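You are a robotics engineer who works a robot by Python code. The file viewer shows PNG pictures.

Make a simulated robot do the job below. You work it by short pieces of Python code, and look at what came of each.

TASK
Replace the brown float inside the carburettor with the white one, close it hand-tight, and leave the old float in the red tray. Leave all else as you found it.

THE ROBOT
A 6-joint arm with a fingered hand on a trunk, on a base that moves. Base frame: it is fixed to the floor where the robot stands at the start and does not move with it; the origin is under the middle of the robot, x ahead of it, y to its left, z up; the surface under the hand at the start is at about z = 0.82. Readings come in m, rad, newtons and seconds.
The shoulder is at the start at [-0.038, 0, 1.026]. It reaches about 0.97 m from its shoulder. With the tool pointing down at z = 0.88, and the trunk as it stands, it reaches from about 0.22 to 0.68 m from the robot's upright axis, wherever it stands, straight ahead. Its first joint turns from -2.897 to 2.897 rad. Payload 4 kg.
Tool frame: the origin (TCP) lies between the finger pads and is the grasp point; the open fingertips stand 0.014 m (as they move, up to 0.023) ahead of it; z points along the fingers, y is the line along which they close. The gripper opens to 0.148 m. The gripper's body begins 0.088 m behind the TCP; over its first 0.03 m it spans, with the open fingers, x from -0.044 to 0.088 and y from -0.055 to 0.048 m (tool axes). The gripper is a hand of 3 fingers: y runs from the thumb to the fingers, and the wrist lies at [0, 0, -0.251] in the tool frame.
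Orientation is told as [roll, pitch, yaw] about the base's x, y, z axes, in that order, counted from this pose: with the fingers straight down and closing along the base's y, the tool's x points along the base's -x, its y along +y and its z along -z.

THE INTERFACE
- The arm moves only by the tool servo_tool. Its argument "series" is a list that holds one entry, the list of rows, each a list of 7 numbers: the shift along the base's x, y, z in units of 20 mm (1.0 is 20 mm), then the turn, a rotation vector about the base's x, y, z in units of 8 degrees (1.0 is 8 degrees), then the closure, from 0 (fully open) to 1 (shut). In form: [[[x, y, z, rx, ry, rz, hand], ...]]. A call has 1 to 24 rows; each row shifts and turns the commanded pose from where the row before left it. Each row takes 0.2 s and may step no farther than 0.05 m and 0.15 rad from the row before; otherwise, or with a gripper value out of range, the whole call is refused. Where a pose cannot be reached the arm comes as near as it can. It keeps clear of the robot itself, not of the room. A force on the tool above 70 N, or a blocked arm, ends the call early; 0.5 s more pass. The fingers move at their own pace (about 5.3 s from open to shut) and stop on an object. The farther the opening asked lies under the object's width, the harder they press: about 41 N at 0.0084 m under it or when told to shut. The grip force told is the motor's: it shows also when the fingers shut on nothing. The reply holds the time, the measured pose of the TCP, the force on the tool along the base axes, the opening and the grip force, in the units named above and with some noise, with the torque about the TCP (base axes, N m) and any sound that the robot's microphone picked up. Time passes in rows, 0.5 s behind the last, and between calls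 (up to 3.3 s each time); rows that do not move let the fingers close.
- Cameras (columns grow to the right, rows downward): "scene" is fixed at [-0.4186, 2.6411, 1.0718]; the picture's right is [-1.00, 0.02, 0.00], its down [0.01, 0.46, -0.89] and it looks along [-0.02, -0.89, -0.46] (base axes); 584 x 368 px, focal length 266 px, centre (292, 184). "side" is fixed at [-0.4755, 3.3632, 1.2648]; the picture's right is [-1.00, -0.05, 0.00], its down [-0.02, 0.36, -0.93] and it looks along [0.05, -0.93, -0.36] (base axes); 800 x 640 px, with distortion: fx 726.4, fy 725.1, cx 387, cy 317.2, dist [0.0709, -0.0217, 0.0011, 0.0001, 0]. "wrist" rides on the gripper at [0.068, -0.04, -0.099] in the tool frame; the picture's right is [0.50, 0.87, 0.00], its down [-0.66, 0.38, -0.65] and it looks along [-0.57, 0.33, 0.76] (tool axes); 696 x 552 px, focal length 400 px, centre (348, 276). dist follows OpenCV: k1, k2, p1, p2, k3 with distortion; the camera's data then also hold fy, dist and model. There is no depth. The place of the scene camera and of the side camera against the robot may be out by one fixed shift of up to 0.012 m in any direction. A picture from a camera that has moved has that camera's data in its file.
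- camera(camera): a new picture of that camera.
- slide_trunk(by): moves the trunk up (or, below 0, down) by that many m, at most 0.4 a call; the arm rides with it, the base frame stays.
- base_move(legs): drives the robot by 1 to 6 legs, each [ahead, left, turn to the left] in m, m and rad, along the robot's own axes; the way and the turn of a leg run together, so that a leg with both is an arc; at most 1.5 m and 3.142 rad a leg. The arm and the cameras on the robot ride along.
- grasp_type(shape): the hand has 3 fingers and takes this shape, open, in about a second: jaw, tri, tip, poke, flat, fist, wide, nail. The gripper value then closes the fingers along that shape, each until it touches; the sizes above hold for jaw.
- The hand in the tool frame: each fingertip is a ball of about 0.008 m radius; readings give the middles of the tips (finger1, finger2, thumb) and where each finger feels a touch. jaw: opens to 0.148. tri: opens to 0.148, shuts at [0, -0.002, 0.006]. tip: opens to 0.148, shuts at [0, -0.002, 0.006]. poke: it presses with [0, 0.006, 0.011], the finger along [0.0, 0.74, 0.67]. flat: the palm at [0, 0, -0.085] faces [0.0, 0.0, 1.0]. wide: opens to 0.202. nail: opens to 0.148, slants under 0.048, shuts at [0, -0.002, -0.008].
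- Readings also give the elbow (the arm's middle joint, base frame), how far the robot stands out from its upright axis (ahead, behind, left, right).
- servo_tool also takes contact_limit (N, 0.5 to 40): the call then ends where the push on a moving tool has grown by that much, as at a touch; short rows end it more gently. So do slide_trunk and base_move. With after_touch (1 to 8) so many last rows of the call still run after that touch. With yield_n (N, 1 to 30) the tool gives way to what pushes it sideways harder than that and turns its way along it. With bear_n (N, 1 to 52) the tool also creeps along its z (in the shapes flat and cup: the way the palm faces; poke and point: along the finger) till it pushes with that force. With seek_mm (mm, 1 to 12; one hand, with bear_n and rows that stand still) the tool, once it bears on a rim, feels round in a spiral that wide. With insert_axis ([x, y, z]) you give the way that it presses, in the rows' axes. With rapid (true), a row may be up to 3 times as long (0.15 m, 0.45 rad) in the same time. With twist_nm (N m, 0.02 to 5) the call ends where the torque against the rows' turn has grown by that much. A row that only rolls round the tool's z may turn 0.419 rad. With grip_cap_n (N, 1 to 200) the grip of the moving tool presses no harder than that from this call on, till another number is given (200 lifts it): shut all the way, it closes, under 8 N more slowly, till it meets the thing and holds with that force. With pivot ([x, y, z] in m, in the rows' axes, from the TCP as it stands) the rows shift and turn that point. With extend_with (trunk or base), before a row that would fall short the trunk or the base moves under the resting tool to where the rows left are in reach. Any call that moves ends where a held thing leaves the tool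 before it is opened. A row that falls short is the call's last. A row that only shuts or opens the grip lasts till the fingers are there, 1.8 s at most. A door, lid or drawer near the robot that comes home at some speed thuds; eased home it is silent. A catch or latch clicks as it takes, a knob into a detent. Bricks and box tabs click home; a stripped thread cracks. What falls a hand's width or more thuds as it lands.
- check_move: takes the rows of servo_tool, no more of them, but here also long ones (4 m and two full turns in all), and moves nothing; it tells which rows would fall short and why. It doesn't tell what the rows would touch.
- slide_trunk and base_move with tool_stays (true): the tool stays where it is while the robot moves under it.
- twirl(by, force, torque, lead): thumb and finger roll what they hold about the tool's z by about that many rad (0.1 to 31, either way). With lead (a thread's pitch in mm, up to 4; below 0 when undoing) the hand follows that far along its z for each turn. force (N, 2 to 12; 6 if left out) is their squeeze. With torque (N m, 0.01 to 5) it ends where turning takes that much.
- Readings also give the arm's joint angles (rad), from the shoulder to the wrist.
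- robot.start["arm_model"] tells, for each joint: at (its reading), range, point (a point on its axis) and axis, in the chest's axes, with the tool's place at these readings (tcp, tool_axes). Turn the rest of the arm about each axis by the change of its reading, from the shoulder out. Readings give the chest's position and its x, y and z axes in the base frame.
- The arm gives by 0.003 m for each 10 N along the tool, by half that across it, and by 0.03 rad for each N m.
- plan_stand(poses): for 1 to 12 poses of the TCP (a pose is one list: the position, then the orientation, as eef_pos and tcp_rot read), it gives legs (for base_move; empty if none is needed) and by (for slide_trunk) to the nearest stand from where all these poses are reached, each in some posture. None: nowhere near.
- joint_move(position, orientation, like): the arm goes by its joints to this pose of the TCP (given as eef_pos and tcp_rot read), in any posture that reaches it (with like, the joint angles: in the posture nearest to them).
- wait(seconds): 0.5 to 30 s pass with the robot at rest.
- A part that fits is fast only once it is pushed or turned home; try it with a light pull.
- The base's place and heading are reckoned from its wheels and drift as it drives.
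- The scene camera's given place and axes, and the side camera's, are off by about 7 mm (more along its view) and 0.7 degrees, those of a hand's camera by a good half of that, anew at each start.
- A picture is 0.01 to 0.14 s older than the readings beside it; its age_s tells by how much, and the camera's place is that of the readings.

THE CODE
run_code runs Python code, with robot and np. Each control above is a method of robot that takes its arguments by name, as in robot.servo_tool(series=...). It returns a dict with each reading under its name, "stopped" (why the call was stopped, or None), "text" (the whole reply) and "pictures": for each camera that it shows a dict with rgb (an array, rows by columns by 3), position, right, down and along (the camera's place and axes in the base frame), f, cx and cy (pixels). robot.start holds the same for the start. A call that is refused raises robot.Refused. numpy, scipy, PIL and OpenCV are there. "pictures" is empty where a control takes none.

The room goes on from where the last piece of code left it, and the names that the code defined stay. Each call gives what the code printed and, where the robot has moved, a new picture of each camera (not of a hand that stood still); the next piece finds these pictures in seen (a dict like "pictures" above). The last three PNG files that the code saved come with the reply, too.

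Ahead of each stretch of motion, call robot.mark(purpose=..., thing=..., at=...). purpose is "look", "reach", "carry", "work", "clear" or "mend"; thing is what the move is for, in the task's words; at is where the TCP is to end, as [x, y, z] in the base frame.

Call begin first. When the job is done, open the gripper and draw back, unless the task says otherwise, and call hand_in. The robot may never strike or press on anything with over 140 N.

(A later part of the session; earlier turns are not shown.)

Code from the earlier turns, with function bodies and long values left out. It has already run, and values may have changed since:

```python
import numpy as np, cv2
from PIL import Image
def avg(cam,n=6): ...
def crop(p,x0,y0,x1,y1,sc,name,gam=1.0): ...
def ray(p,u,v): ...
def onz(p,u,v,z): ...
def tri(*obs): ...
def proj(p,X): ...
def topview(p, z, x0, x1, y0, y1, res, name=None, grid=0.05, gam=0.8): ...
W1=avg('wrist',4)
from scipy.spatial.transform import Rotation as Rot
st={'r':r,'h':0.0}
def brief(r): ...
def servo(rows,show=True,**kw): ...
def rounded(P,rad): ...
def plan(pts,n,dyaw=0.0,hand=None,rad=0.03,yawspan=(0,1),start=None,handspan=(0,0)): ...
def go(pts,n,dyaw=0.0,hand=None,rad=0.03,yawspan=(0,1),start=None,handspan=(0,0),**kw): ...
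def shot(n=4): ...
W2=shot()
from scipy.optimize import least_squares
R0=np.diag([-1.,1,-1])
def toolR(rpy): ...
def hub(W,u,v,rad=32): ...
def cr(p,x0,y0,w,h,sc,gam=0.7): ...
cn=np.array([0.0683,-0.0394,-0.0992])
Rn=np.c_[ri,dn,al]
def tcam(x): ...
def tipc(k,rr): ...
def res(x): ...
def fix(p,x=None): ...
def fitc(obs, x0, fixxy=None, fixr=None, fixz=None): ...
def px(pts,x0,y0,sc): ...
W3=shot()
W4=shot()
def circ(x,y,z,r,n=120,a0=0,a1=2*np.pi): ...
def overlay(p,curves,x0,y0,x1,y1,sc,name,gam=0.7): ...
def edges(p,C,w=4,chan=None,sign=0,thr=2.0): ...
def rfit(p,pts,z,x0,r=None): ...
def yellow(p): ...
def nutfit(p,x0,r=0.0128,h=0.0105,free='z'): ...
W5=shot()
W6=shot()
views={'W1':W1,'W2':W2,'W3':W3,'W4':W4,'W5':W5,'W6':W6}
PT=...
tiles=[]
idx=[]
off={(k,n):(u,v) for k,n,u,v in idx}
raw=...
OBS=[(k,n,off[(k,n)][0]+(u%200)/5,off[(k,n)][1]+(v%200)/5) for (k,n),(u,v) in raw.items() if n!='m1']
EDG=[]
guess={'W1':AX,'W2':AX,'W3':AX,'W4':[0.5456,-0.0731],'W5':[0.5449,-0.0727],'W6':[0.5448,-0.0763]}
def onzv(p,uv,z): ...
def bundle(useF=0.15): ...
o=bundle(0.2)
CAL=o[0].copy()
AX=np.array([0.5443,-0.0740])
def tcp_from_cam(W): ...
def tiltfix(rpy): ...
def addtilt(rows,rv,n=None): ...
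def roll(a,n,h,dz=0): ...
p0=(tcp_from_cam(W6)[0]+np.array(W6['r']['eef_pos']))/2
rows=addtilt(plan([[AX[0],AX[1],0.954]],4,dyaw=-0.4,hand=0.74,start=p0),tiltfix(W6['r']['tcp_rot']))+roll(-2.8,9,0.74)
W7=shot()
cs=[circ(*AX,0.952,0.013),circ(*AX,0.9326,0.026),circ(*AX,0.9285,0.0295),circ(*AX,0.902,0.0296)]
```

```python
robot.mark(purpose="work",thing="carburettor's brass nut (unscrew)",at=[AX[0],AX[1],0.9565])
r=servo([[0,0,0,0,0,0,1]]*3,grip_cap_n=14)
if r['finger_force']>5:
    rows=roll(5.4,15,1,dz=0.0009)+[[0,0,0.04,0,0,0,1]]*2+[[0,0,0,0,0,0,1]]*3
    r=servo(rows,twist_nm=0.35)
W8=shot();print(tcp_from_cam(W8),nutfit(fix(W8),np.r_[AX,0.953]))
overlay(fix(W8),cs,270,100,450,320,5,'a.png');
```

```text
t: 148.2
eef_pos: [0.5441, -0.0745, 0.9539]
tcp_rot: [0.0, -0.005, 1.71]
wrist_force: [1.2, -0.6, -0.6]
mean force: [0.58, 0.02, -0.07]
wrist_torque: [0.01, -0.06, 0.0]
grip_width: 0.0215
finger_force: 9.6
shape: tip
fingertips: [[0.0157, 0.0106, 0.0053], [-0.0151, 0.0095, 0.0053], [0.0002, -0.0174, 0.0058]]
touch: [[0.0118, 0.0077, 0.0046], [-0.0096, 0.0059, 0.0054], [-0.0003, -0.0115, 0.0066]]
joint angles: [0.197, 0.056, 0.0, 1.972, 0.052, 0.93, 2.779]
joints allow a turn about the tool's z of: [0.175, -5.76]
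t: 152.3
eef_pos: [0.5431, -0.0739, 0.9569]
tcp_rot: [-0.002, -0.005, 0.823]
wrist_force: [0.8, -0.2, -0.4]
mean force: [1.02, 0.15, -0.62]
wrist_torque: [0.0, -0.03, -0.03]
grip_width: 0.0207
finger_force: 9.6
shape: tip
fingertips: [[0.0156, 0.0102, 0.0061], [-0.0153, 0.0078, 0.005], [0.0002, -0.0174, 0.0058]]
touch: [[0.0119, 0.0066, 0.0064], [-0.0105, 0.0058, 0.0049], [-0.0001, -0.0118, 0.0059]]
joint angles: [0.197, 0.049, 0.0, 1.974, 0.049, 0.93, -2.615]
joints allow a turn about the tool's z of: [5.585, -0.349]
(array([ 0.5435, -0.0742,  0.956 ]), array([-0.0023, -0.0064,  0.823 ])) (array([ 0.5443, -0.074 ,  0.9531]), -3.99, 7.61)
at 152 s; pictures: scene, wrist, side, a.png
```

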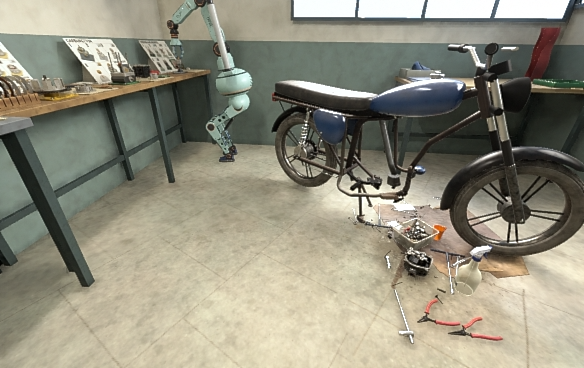

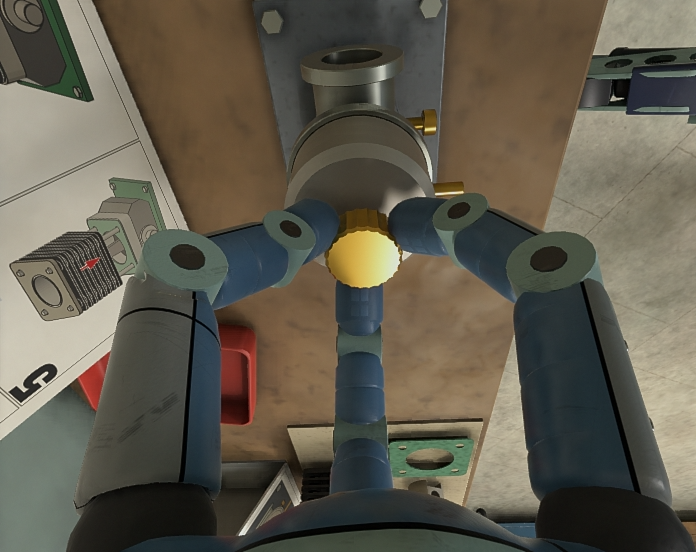

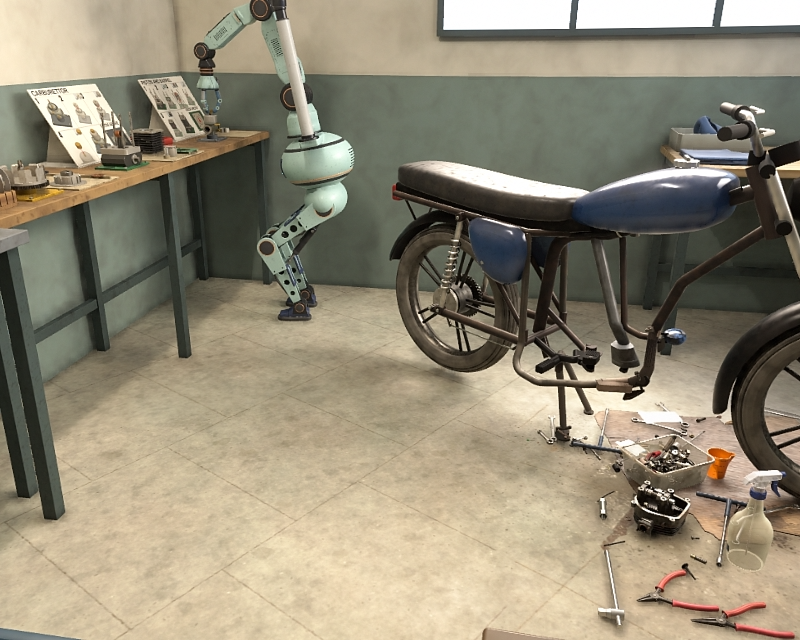

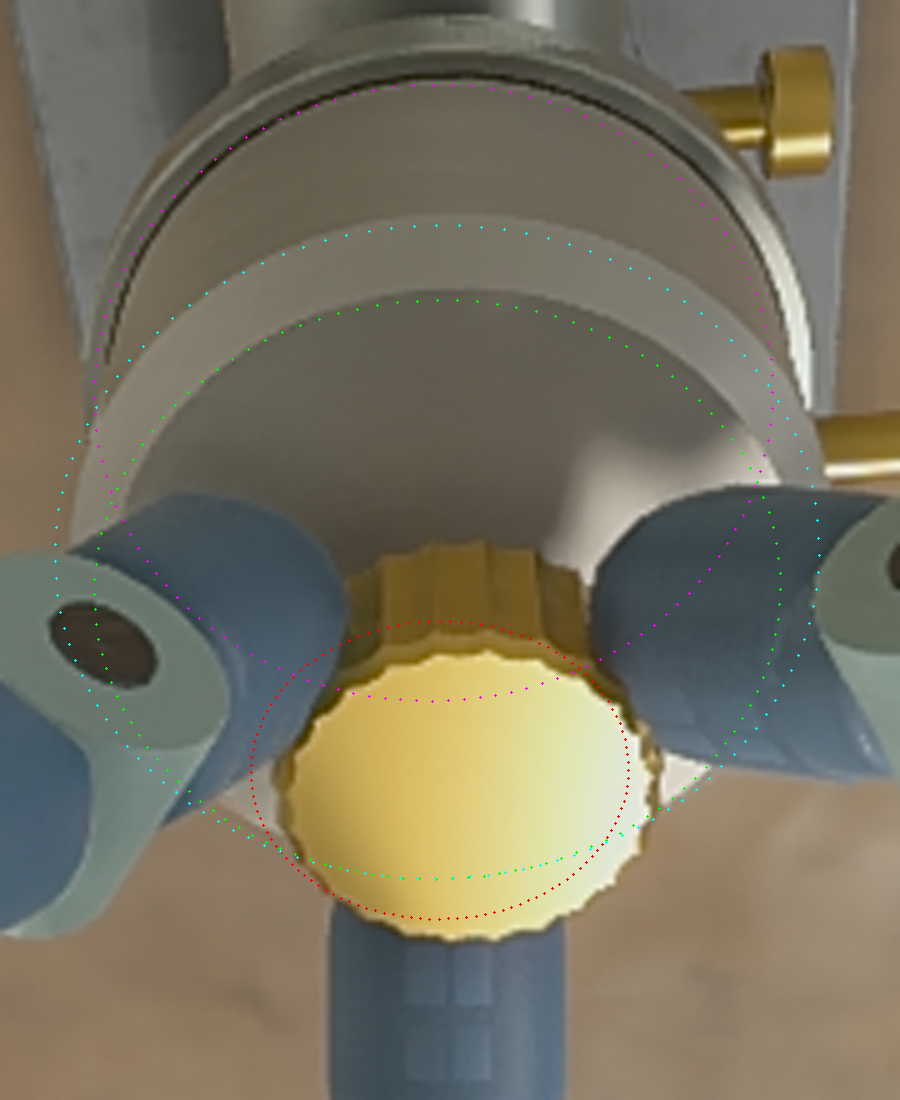

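```python
NUTP=np.array([0.47,-0.215])
robot.mark(purpose="carry",thing="brass nut (off the stud, to the mat)",at=[NUTP[0],NUTP[1],0.84])
r=servo([[0,0,0.1,0,0,0,1]]*3+[[0,0,0.2,0,0,0,1]]*5,contact_limit=3)
W9=shot();print(tcp_from_cam(W9))
overlay(fix(W9),cs,270,70,450,320,4,'a.png');
```

```text
t: 154.4
eef_pos: [0.5448, -0.0748, 0.9838]
tcp_rot: [-0.002, -0.005, 0.823]
wrist_force: [-0.6, -0.2, -0.9]
wrist_torque: [0.0, 0.0, 0.0]
grip_width: 0.0207
finger_force: 10.0
shape: tip
fingertips: [[0.0158, 0.0092, 0.0064], [-0.0152, 0.0082, 0.0054], [0.0002, -0.0174, 0.0058]]
touch: [[0.0123, 0.0056, 0.0059], [-0.0099, 0.0062, 0.0047], [0.0001, -0.0129, 0.006]]
joint angles: [0.201, 0.014, 0.0, 1.934, 0.047, 1.004, -2.613]
joints allow a turn about the tool's z of: [5.585, -0.349]
(array([ 0.5434, -0.0745,  0.984 ]), array([-0.002 , -0.0062,  0.822 ]))
at 154 s; pictures: scene, wrist, side, a.png
```

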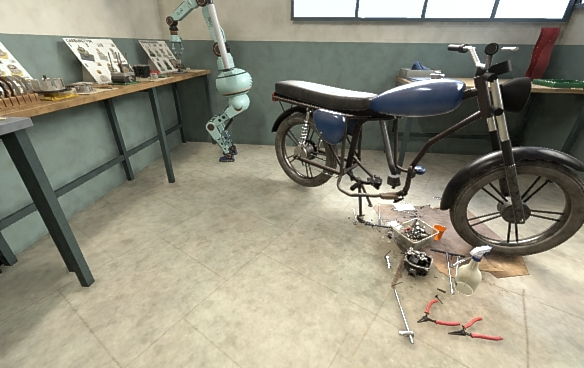

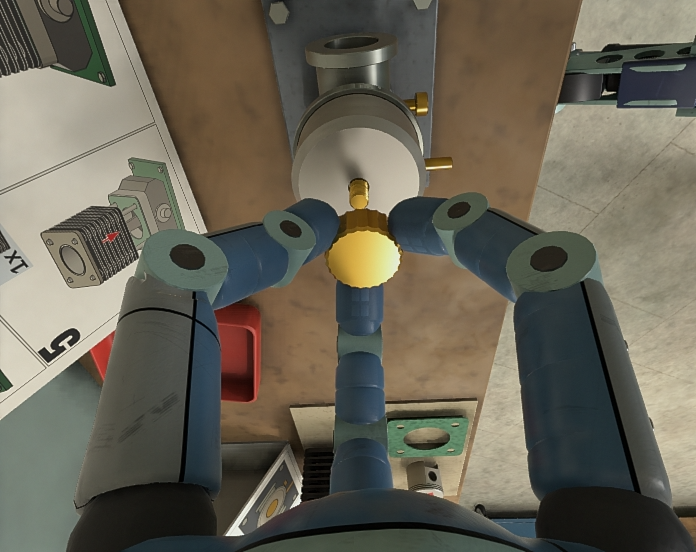

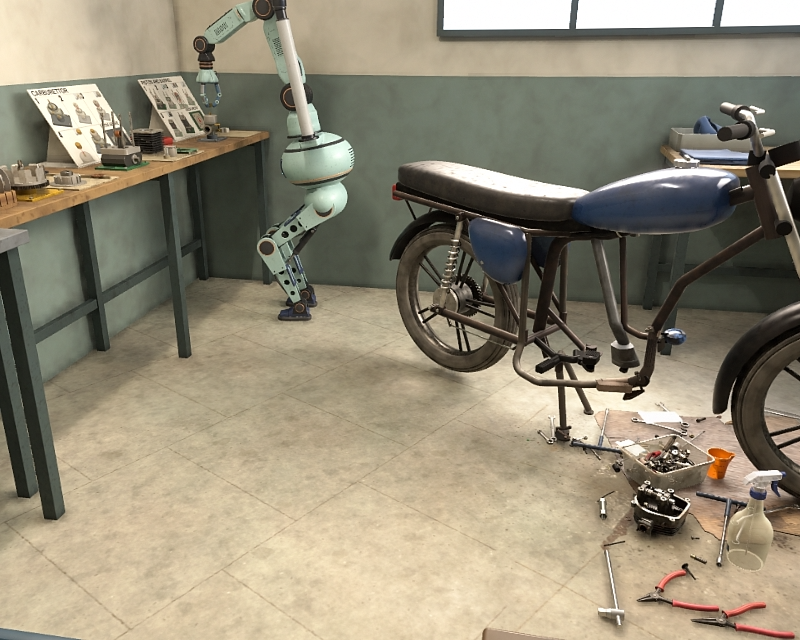

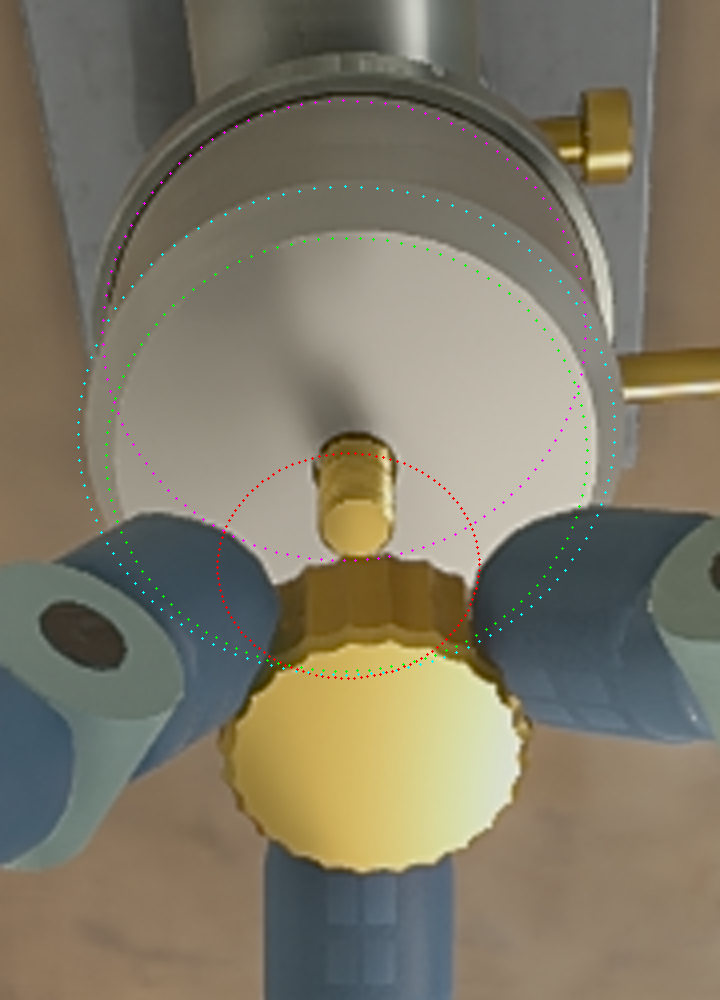

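```python
NUTP=np.array([0.553,-0.235])
robot.mark(purpose="carry",thing="brass nut (to the mat)",at=[NUTP[0],NUTP[1],0.84])
rows=addtilt(plan([[NUTP[0],NUTP[1],0.985],[NUTP[0],NUTP[1],0.849]],16,dyaw=-0.823,rad=0.07,start=[0.5438,-0.0743,0.983],yawspan=(0,0.8)),tiltfix([-0.002,-0.0055,0.823]),8)
r=servo(rows,show=False);print(r['eef_pos'],r['stopped'])
if not r['stopped']:
    r=servo([[0,0,-0.075,0,0,0,1]]*10,contact_limit=2)
W10=shot();print(tcp_from_cam(W10))
```

```text
[0.5531, -0.2332, 0.8488] None
t: 160.0
eef_pos: [0.5528, -0.233, 0.8392]
tcp_rot: [-0.005, 0.006, 0.004]
wrist_force: [-0.5, -0.3, -0.3]
wrist_torque: [-0.01, 0.01, -0.02]
grip_width: 0.021
finger_force: 9.6
shape: tip
fingertips: [[0.0155, 0.0093, 0.0048], [-0.0152, 0.0082, 0.0054], [0.0001, -0.0171, 0.0068]]
touch: [[0.0118, 0.005, 0.0042], [-0.0101, 0.0071, 0.006], [0.0004, -0.0121, 0.006]]
joint angles: [0.52, 0.394, 0.0, 1.857, 0.129, 0.733, -2.183]
joints allow a turn about the tool's z of: [5.061, -0.698]
stopped in row 8: the force on the tool changed by as much as was asked; the commanded pose now lies on the row's line, as far along as the tool got
(array([ 0.553 , -0.2342,  0.8416]), array([-0.0032,  0.0043,  0.0047]))
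at 160 s; pictures: scene, wrist, side
```

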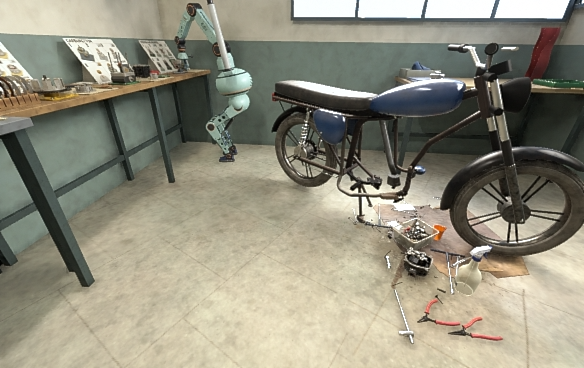

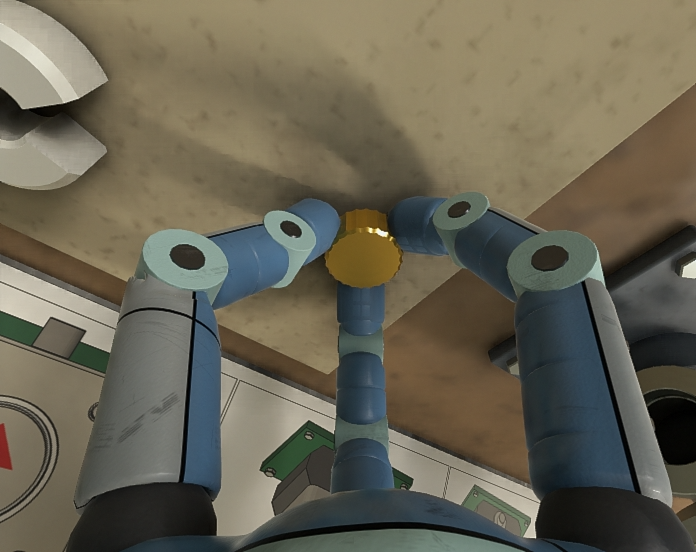

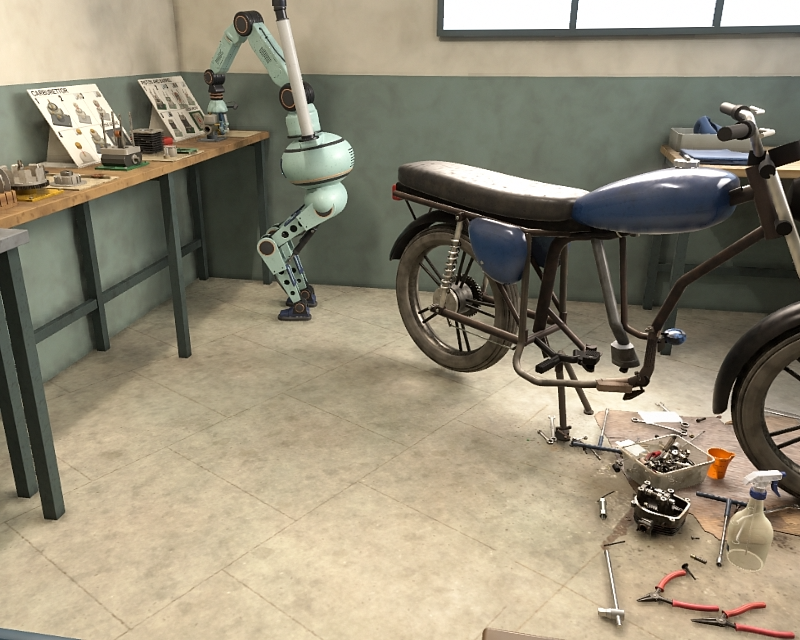

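```python
robot.mark(purpose="clear",thing="brass nut",at=[0.553,-0.234,0.87])
r=servo([[0,0,0,0,0,0,0.72]],show=False);print(r['grip_width'])
W11=shot(2)
robot.mark(purpose="reach",thing="carburettor's float bowl",at=[AX[0],AX[1],0.923])
r=go([[0.553,-0.234,0.985],[AX[0],AX[1],0.985],[AX[0],AX[1],0.923]],20,hand=0.44,rad=0.045,start=[0.553,-0.2337,0.8402],handspan=(0.15,0.5))
W12=shot();print(tcp_from_cam(W12))
overlay(fix(W12),cs,240,130,490,370,4,'a.png');
crop(W11,280,170,450,320,5,'b.png',0.7)
```

```text
0.042
t: 165.4
eef_pos: [0.5448, -0.0749, 0.922]
tcp_rot: [-0.004, 0.006, 0.004]
wrist_force: [0.8, 0.0, 0.2]
wrist_torque: [0.01, 0.0, 0.02]
grip_width: 0.082
finger_force: 0.1
shape: tip
fingertips: [[0.0427, 0.0247, 0.0066], [-0.0419, 0.0246, 0.006], [-0.0002, -0.0489, 0.006]]
joint angles: [0.192, 0.105, 0.0, 2.007, 0.04, 0.85, -1.789]
joints allow a turn about the tool's z of: [4.712, -1.222]
(array([ 0.545 , -0.0744,  0.9234]), array([-0.003 ,  0.0048,  0.0053]))
at 165 s; pictures: scene, wrist, side, a.png, b.png
```

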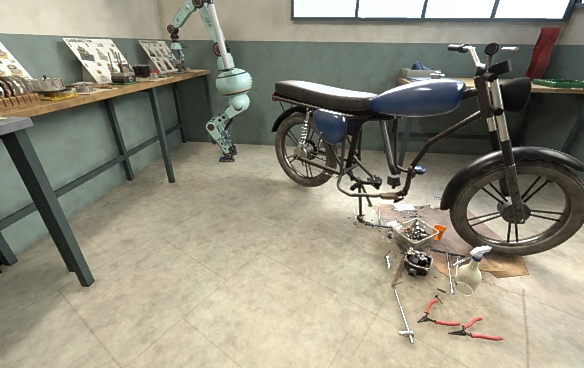

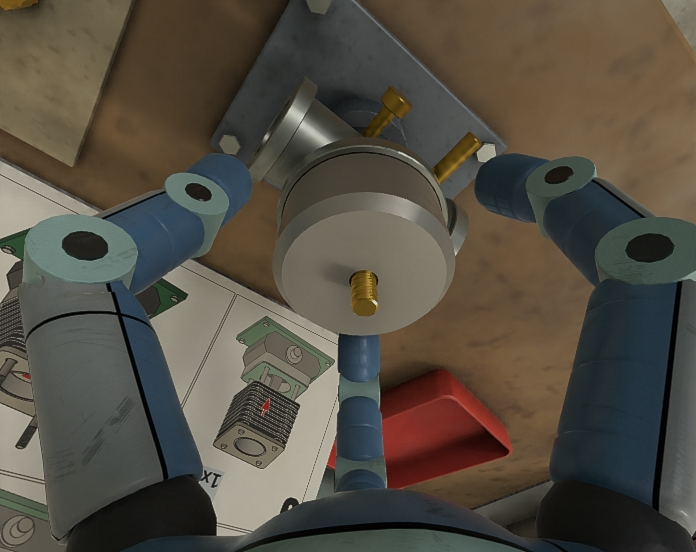

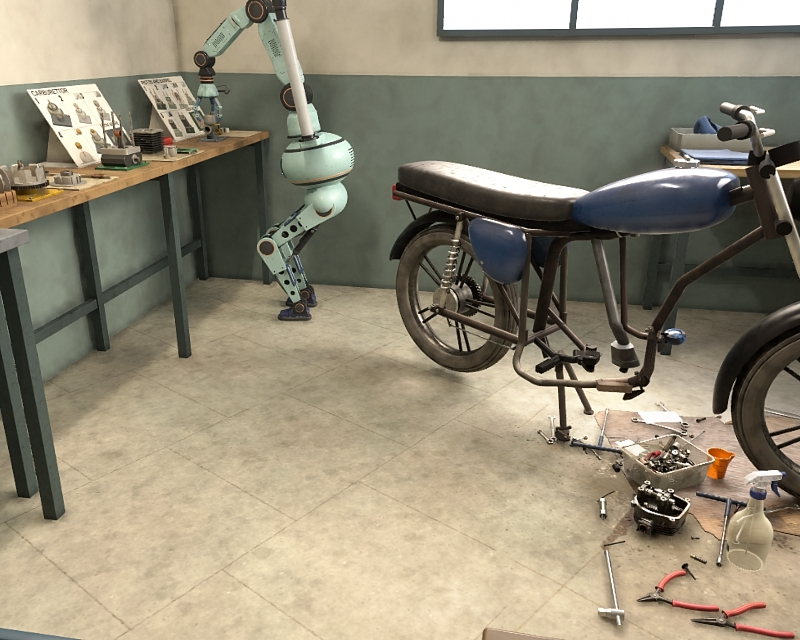

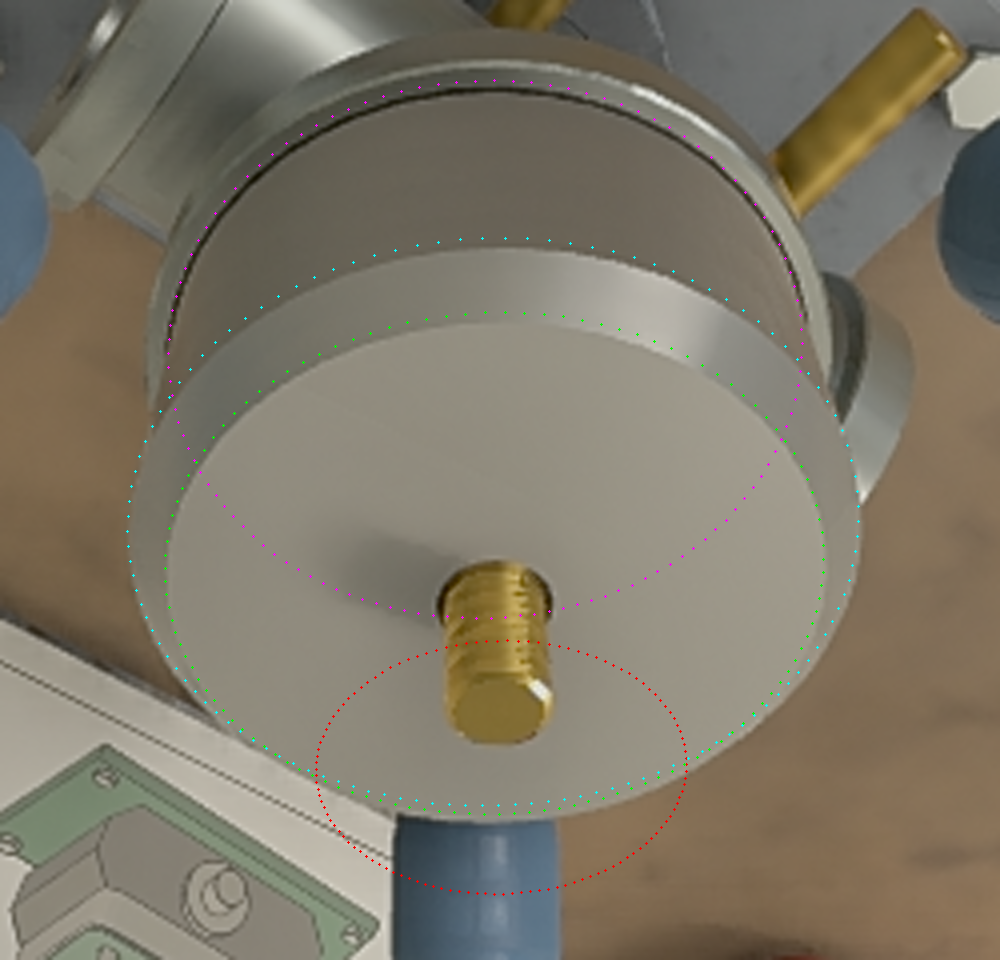

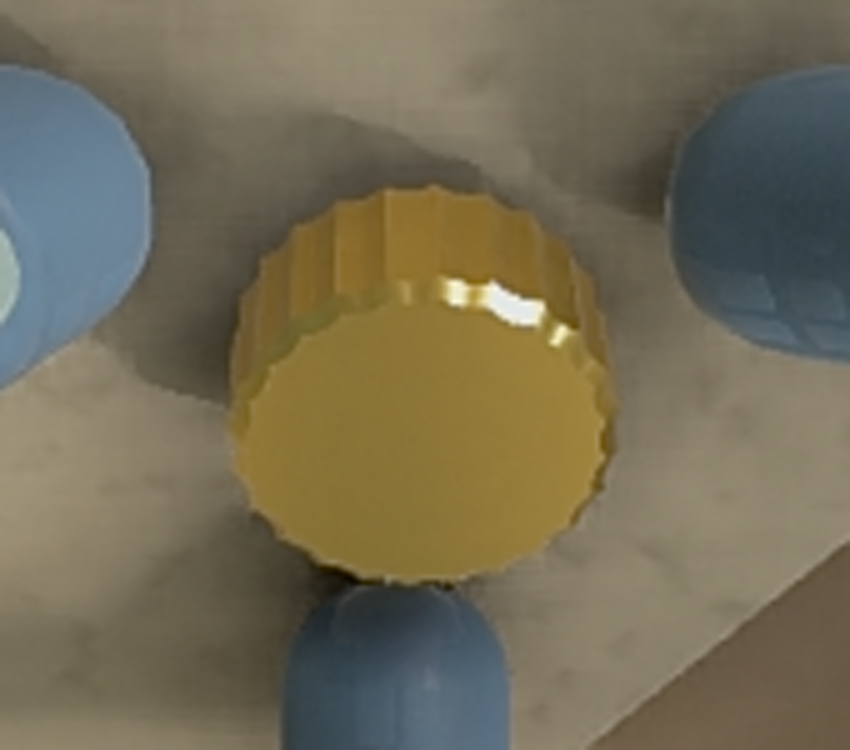

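```python
r=servo([[0,0,0,0,0,0,1]]*3,grip_cap_n=14)
W13=shot();print(tcp_from_cam(W13))
BOWLP=np.array([0.468,-0.255])
robot.mark(purpose="carry",thing="float bowl (off the stud, to the mat)",at=[BOWLP[0],BOWLP[1],0.846])
if r['finger_force']>5:
    r=servo([[0,0,0.1,0,0,0,1]]*2+[[0,0,0.25,0,0,0,1]]*12,contact_limit=6)
W14=shot();print(tcp_from_cam(W14))
crop(W14,240,60,490,360,4,'a.png',0.7)
```

```text
t: 167.4
eef_pos: [0.5446, -0.075, 0.9219]
tcp_rot: [-0.004, 0.006, 0.004]
wrist_force: [0.4, -0.2, 0.1]
mean force: [0.11, -0.43, 0.09]
wrist_torque: [0.02, -0.01, 0.0]
grip_width: 0.0531
finger_force: 14.1
shape: tip
fingertips: [[0.0312, 0.0178, 0.0059], [-0.0304, 0.0167, 0.0053], [0.0, -0.0335, 0.005]]
touch: [[0.0262, 0.0167, 0.0061], [-0.0266, 0.0148, 0.0045], [-0.0008, -0.0279, 0.0062]]
joint angles: [0.192, 0.105, 0.0, 2.007, 0.04, 0.85, -1.789]
joints allow a turn about the tool's z of: [4.712, -1.222]
(array([ 0.5449, -0.0747,  0.9233]), array([-0.0035,  0.0047,  0.0054]))
t: 170.6
eef_pos: [0.5447, -0.0758, 0.9872]
tcp_rot: [-0.005, 0.004, 0.004]
wrist_force: [0.8, -0.1, -1.2]
wrist_torque: [0.01, -0.01, 0.0]
grip_width: 0.0531
finger_force: 13.3
shape: tip
fingertips: [[0.0312, 0.0178, 0.0059], [-0.0304, 0.0167, 0.0053], [0.0, -0.0335, 0.005]]
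touch: [[0.0264, 0.0157, 0.0067], [-0.0255, 0.0159, 0.0045], [0.0, -0.0282, 0.0059]]
joint angles: [0.199, 0.016, 0.0, 1.918, 0.037, 1.026, -1.787]
joints allow a turn about the tool's z of: [4.712, -1.222]
(array([ 0.5439, -0.0753,  0.9872]), array([-0.0044,  0.0024,  0.0061]))
at 171 s; pictures: scene, wrist, side, a.png
```

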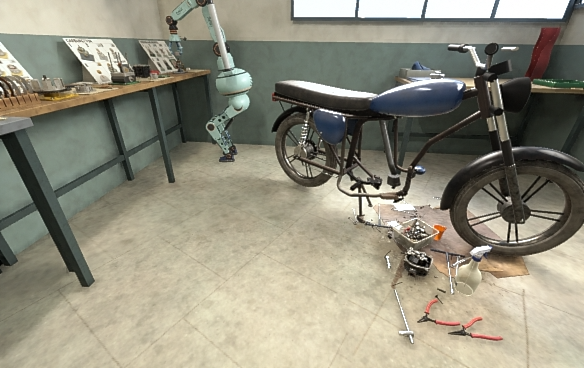

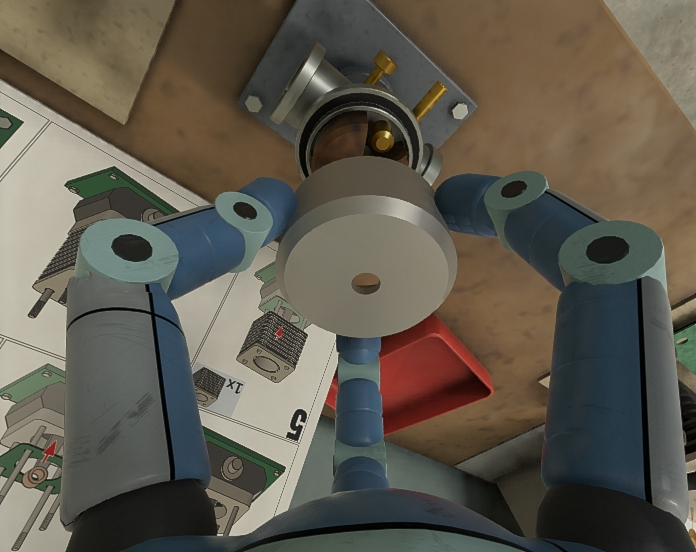

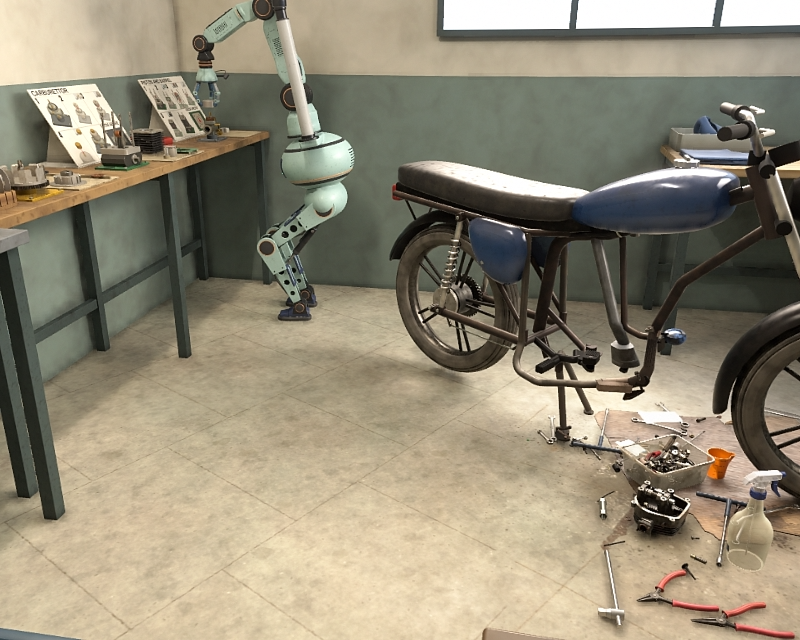

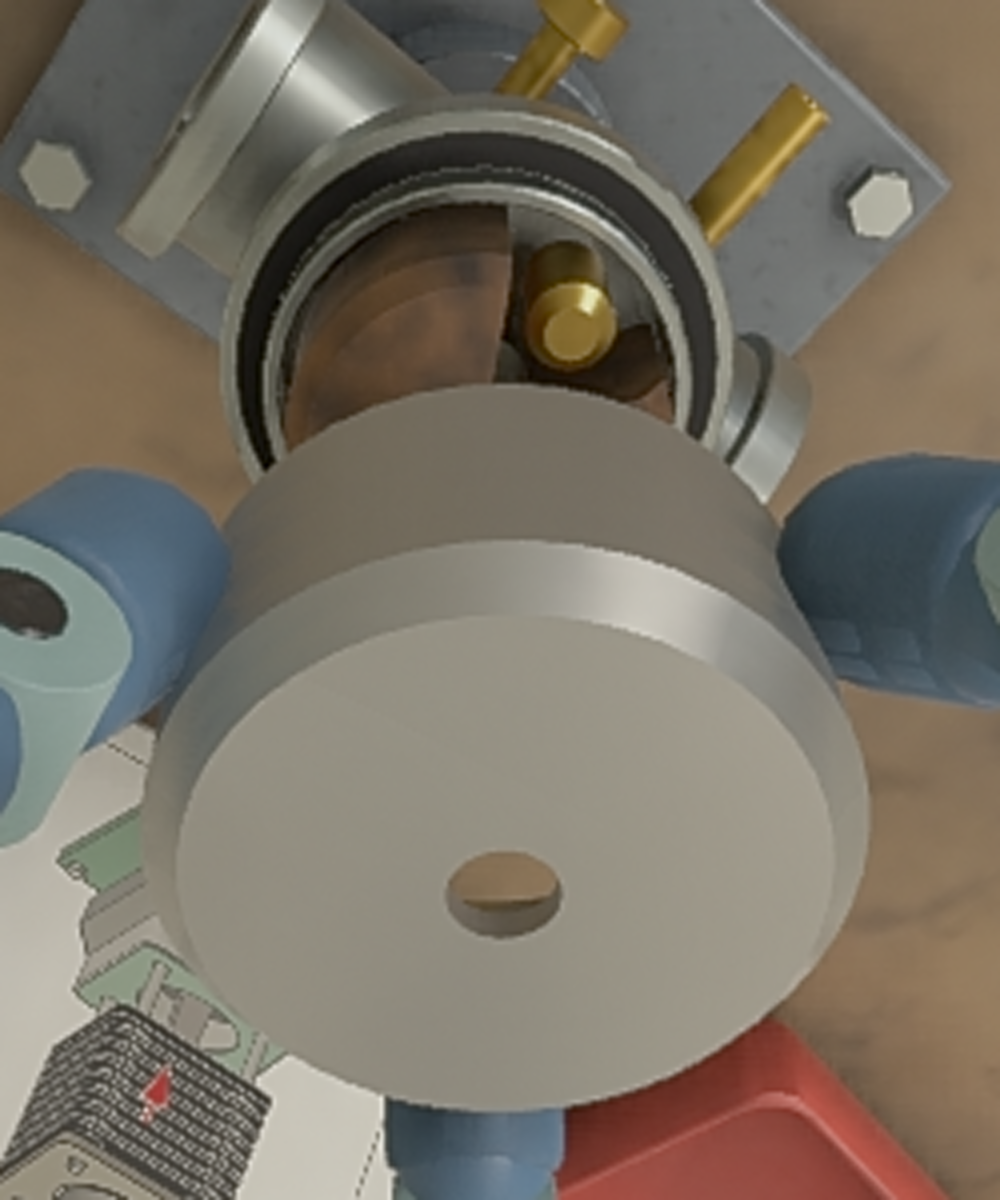

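```python
r=go([[BOWLP[0],BOWLP[1],0.99],[BOWLP[0],BOWLP[1],0.854]],16,rad=0.07,start=[0.5445,-0.075,0.987],show=False);print(r['eef_pos'],r['stopped'])
if not r['stopped']:
    r=servo([[0,0,-0.075,0,0,0,1]]*10,contact_limit=2.5)
W15=shot();print(tcp_from_cam(W15))
```

```text
[0.4675, -0.2552, 0.8529] None
t: 176.6
eef_pos: [0.4671, -0.2561, 0.8437]
tcp_rot: [-0.004, 0.006, 0.004]
wrist_force: [0.6, 0.1, 0.8]
wrist_torque: [-0.01, 0.02, 0.0]
grip_width: 0.0529
finger_force: 13.8
shape: tip
fingertips: [[0.0312, 0.0178, 0.0059], [-0.0308, 0.0181, 0.0057], [0.0, -0.0335, 0.005]]
touch: [[0.026, 0.0159, 0.0062], [-0.0261, 0.0148, 0.0061], [-0.0003, -0.0282, 0.0058]]
joint angles: [0.665, 0.286, 0.0, 2.072, 0.183, 0.644, -2.377]
joints allow a turn about the tool's z of: [5.411, -0.524]
stopped in row 9: the force on the tool changed by as much as was asked; the commanded pose now lies on the row's line, as far along as the tool got
(array([ 0.4683, -0.2545,  0.8423]), array([-0.0022,  0.0043,  0.0047]))
at 177 s; pictures: scene, wrist, side
```

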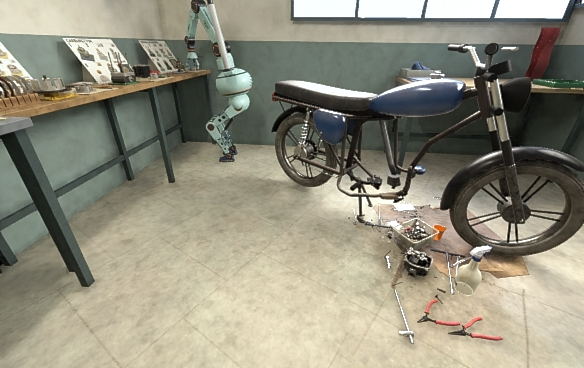

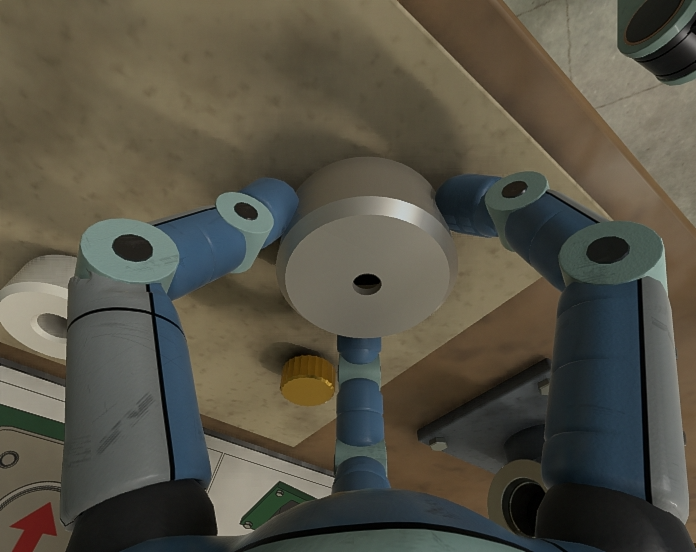

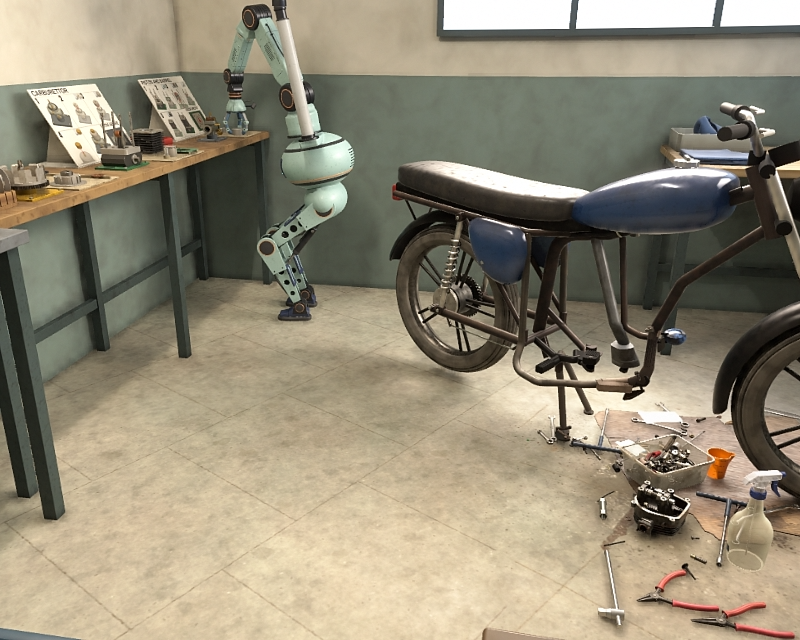

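```python
robot.mark(purpose="clear",thing="float bowl",at=[BOWLP[0],BOWLP[1],0.89])
r=servo([[0,0,0,0,0,0,0.5]],show=False);print(r['grip_width'])
W16=shot(3)
robot.mark(purpose="reach",thing="brown float",at=[AX[0],AX[1],0.92])
rows=plan([[0.4677,-0.2553,0.99],[AX[0],AX[1],0.99],[AX[0],AX[1],0.965]],18,dyaw=-0.665,hand=0.55,rad=0.05,start=[0.4677,-0.2553,0.843],handspan=(0.4,0.6),yawspan=(0.3,0.95))
rows=rows[:6]+addtilt(rows[6:],tiltfix([-0.0035,0.005,0.004]),6)
r=servo(rows)
W17=shot();print(tcp_from_cam(W17))
crop(W17,270,80,450,260,6,'a.png',0.6)
```

```text
0.0735
t: 181.6
eef_pos: [0.5454, -0.0747, 0.9653]
tcp_rot: [0.001, 0.0, -0.664]
wrist_force: [0.3, -0.1, -0.6]
wrist_torque: [-0.01, 0.0, -0.01]
grip_width: 0.0665
finger_force: 0.1
shape: tip
fingertips: [[0.0344, 0.02, 0.0063], [-0.0361, 0.0211, 0.0044], [0.0002, -0.0418, 0.0061]]
joint angles: [0.197, 0.042, 0.0, 1.957, 0.045, 0.96, -1.124]
joints allow a turn about the tool's z of: [4.014, -1.745]
(array([ 0.5449, -0.0753,  0.9647]), array([ 0.0013, -0.004 , -0.6636]))
at 182 s; pictures: scene, wrist, side, a.png
```

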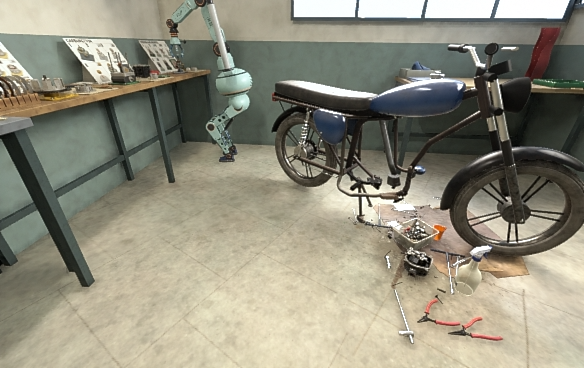

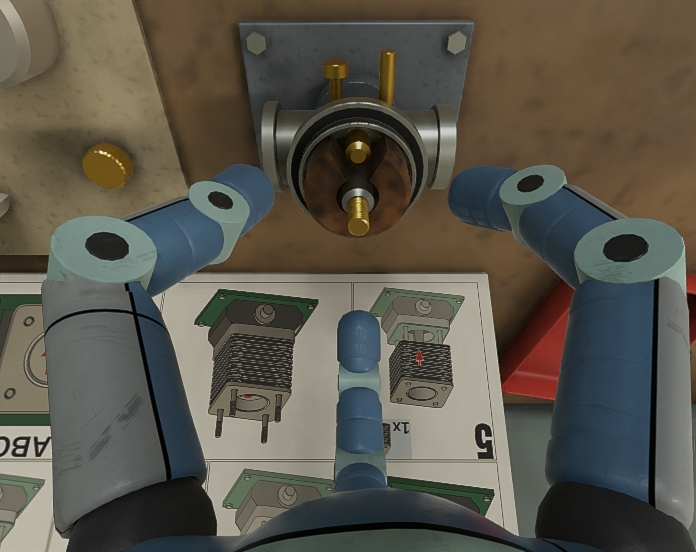

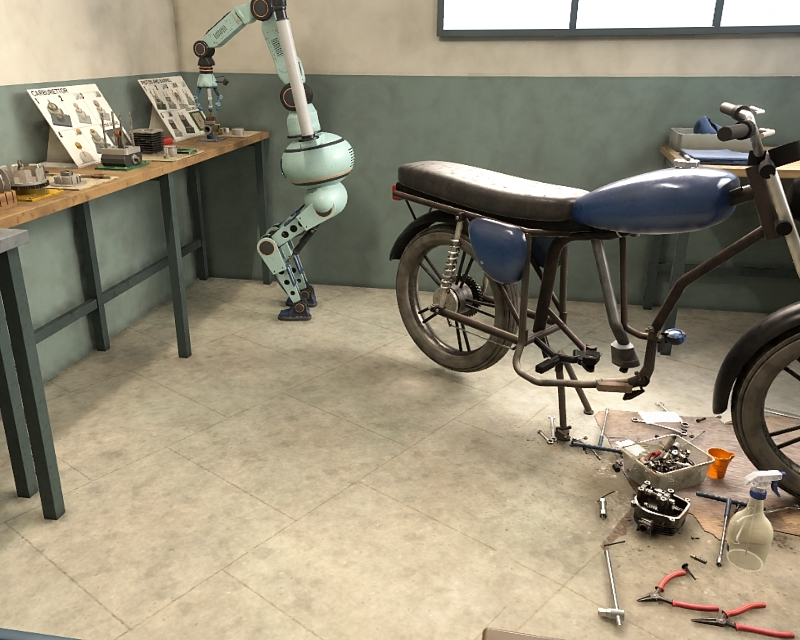

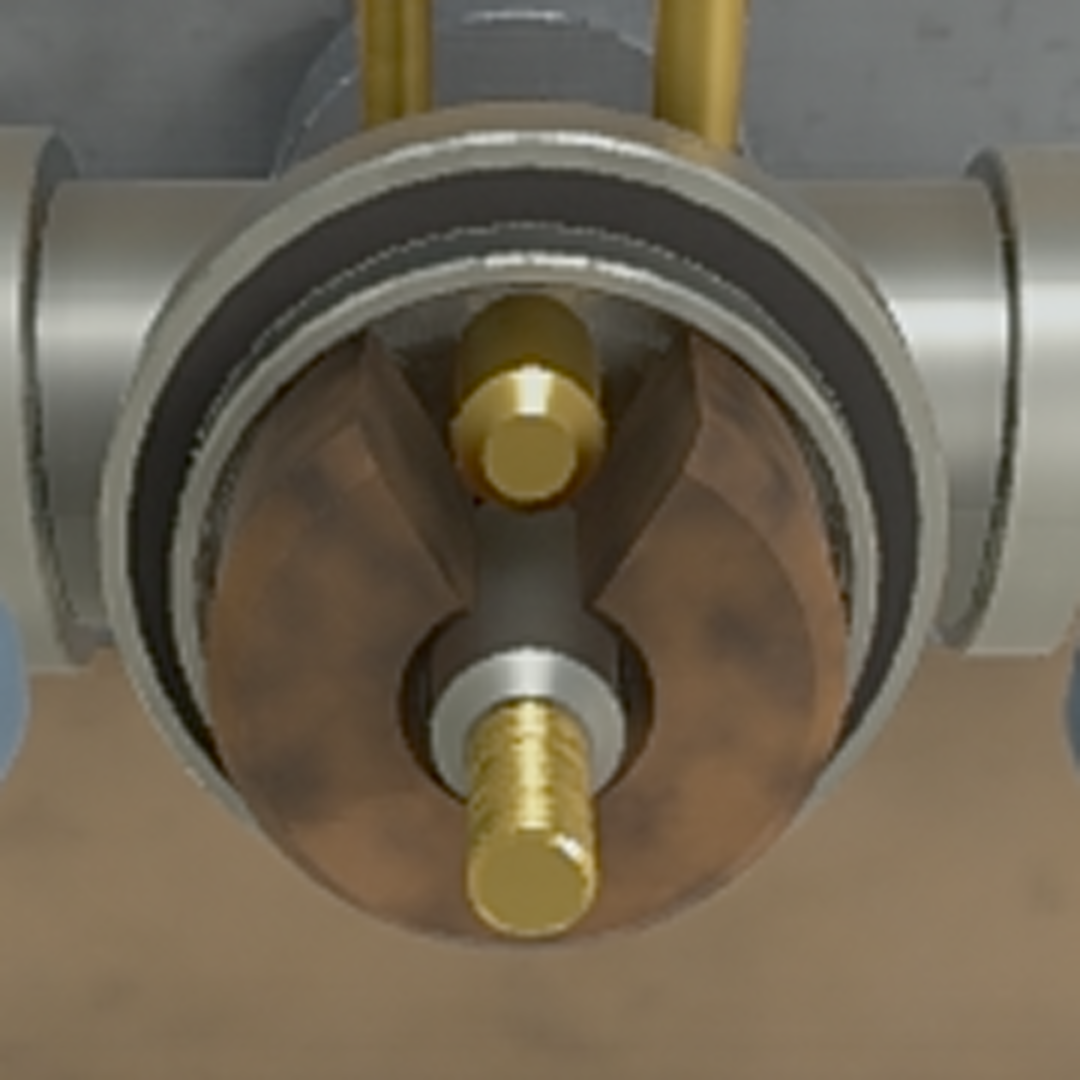

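```python
A=fix(W17);B=fix(W14)
pa=lambda pts:px(pts,270,80,6);pb=lambda pts:px(pts,240,60,4)
print('float top',fitc([(A,pa([(370,485),(290,550),(690,485),(770,550),(812,650),(812,720)])),(B,pb([(495,285),(420,297),(360,335)]))],[*AX,0.92,0.02],fixxy=AX))
print('float top hole',fitc([(A,pa([(398,705),(420,645),(460,612),(600,615),(640,655),(654,710),(635,765),(425,770)]))],[*AX,0.92,0.008],fixxy=AX))
print('float shoulder',fitc([(A,pa([(358,418),(700,420),(207,670),(848,670),(260,835),(800,830)])),(B,pb([(508,252),(420,260),(345,305),(290,400)]))],[*AX,0.92,0.02],fixxy=AX))
print('inner lip top',fitc([(A,pa([(530,272),(300,355),(183,560),(868,570),(760,360)])),(B,pb([(480,195),(330,255),(268,390),(630,260),(683,400)]))],[*AX,0.90,0.025],fixxy=AX))
print('gasket outer',fitc([(A,pa([(530,167),(250,290),(128,540),(917,550),(800,285)])),(B,pb([(480,132),(237,375),(718,380)]))],[*AX,0.90,0.03],fixxy=AX))
print('post',fitc([(A,pa([(530,648),(430,725),(627,728),(460,672),(598,672)]))],[*AX,0.92,0.006],fixxy=AX))
print('stud top',fitc([(A,pa([(475,882),(590,882),(532,830),(532,935)]))],[*AX,0.94,0.004],fixxy=AX))
print('pillar',tri((A,*pa([(530,457)])[0]),(B,*pb([(569,335)])[0])))
print('notch',[onz(A,*q,0.922) for q in pa([(372,485),(688,485),(462,608),(597,610)])])
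# tray
for W in (W12,W3,W5,W9): 
    print(proj(fix(W),[[0.668,0.087,0.85],[0.72,0.205,0.85],[0.86,0.14,0.85]]))
Image.fromarray(np.vstack([np.hstack([cr(W12,370,350,160,140,4),cr(W2,340,290,160,140,4)]),np.hstack([cr(W9,160,290,160,140,4),cr(W1,430,310,160,140,4)])])).save('a.png')
```

```text
float top (array([ 0.5443, -0.0744,  0.9205,  0.0191]), 0.739)
float top hole (array([ 0.5443, -0.0745,  0.9236,  0.0087]), 0.814)
float shoulder (array([ 0.5442, -0.0744,  0.9204,  0.0228]), 0.775)
inner lip top (array([ 0.5443, -0.0744,  0.9093,  0.0251]), 0.675)
gasket outer (array([ 0.5442, -0.0743,  0.9036,  0.0295]), 0.864)
post (array([ 0.5443, -0.0743,  0.9272,  0.0067]), 0.759)
stud top (array([ 0.5443, -0.0743,  0.9448,  0.0038]), 0.746)
pillar (array([ 0.5268, -0.0731,  0.9214]), [0.00031127383169559725, 0.0003112738316957371])
notch [array([ 0.5273, -0.0834,  0.922 ]), array([ 0.5301, -0.063 ,  0.922 ]), array([ 0.5368, -0.0789,  0.922 ]), array([ 0.5382, -0.0698,  0.922 ])]
[[452.0938 391.833 ]
 [512.8928 454.8354]
 [375.3867 492.3693]]
[[446.4288 359.8909]
 [505.6118 424.5844]
 [375.1657 463.9795]]
[[271.9762 365.7231]
 [274.1637 441.2184]
 [121.2695 431.7615]]
[[257.9717 328.0606]
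 [252.7922 404.6224]
 [104.7168 387.1527]]
at 182 s; pictures: a.png
```

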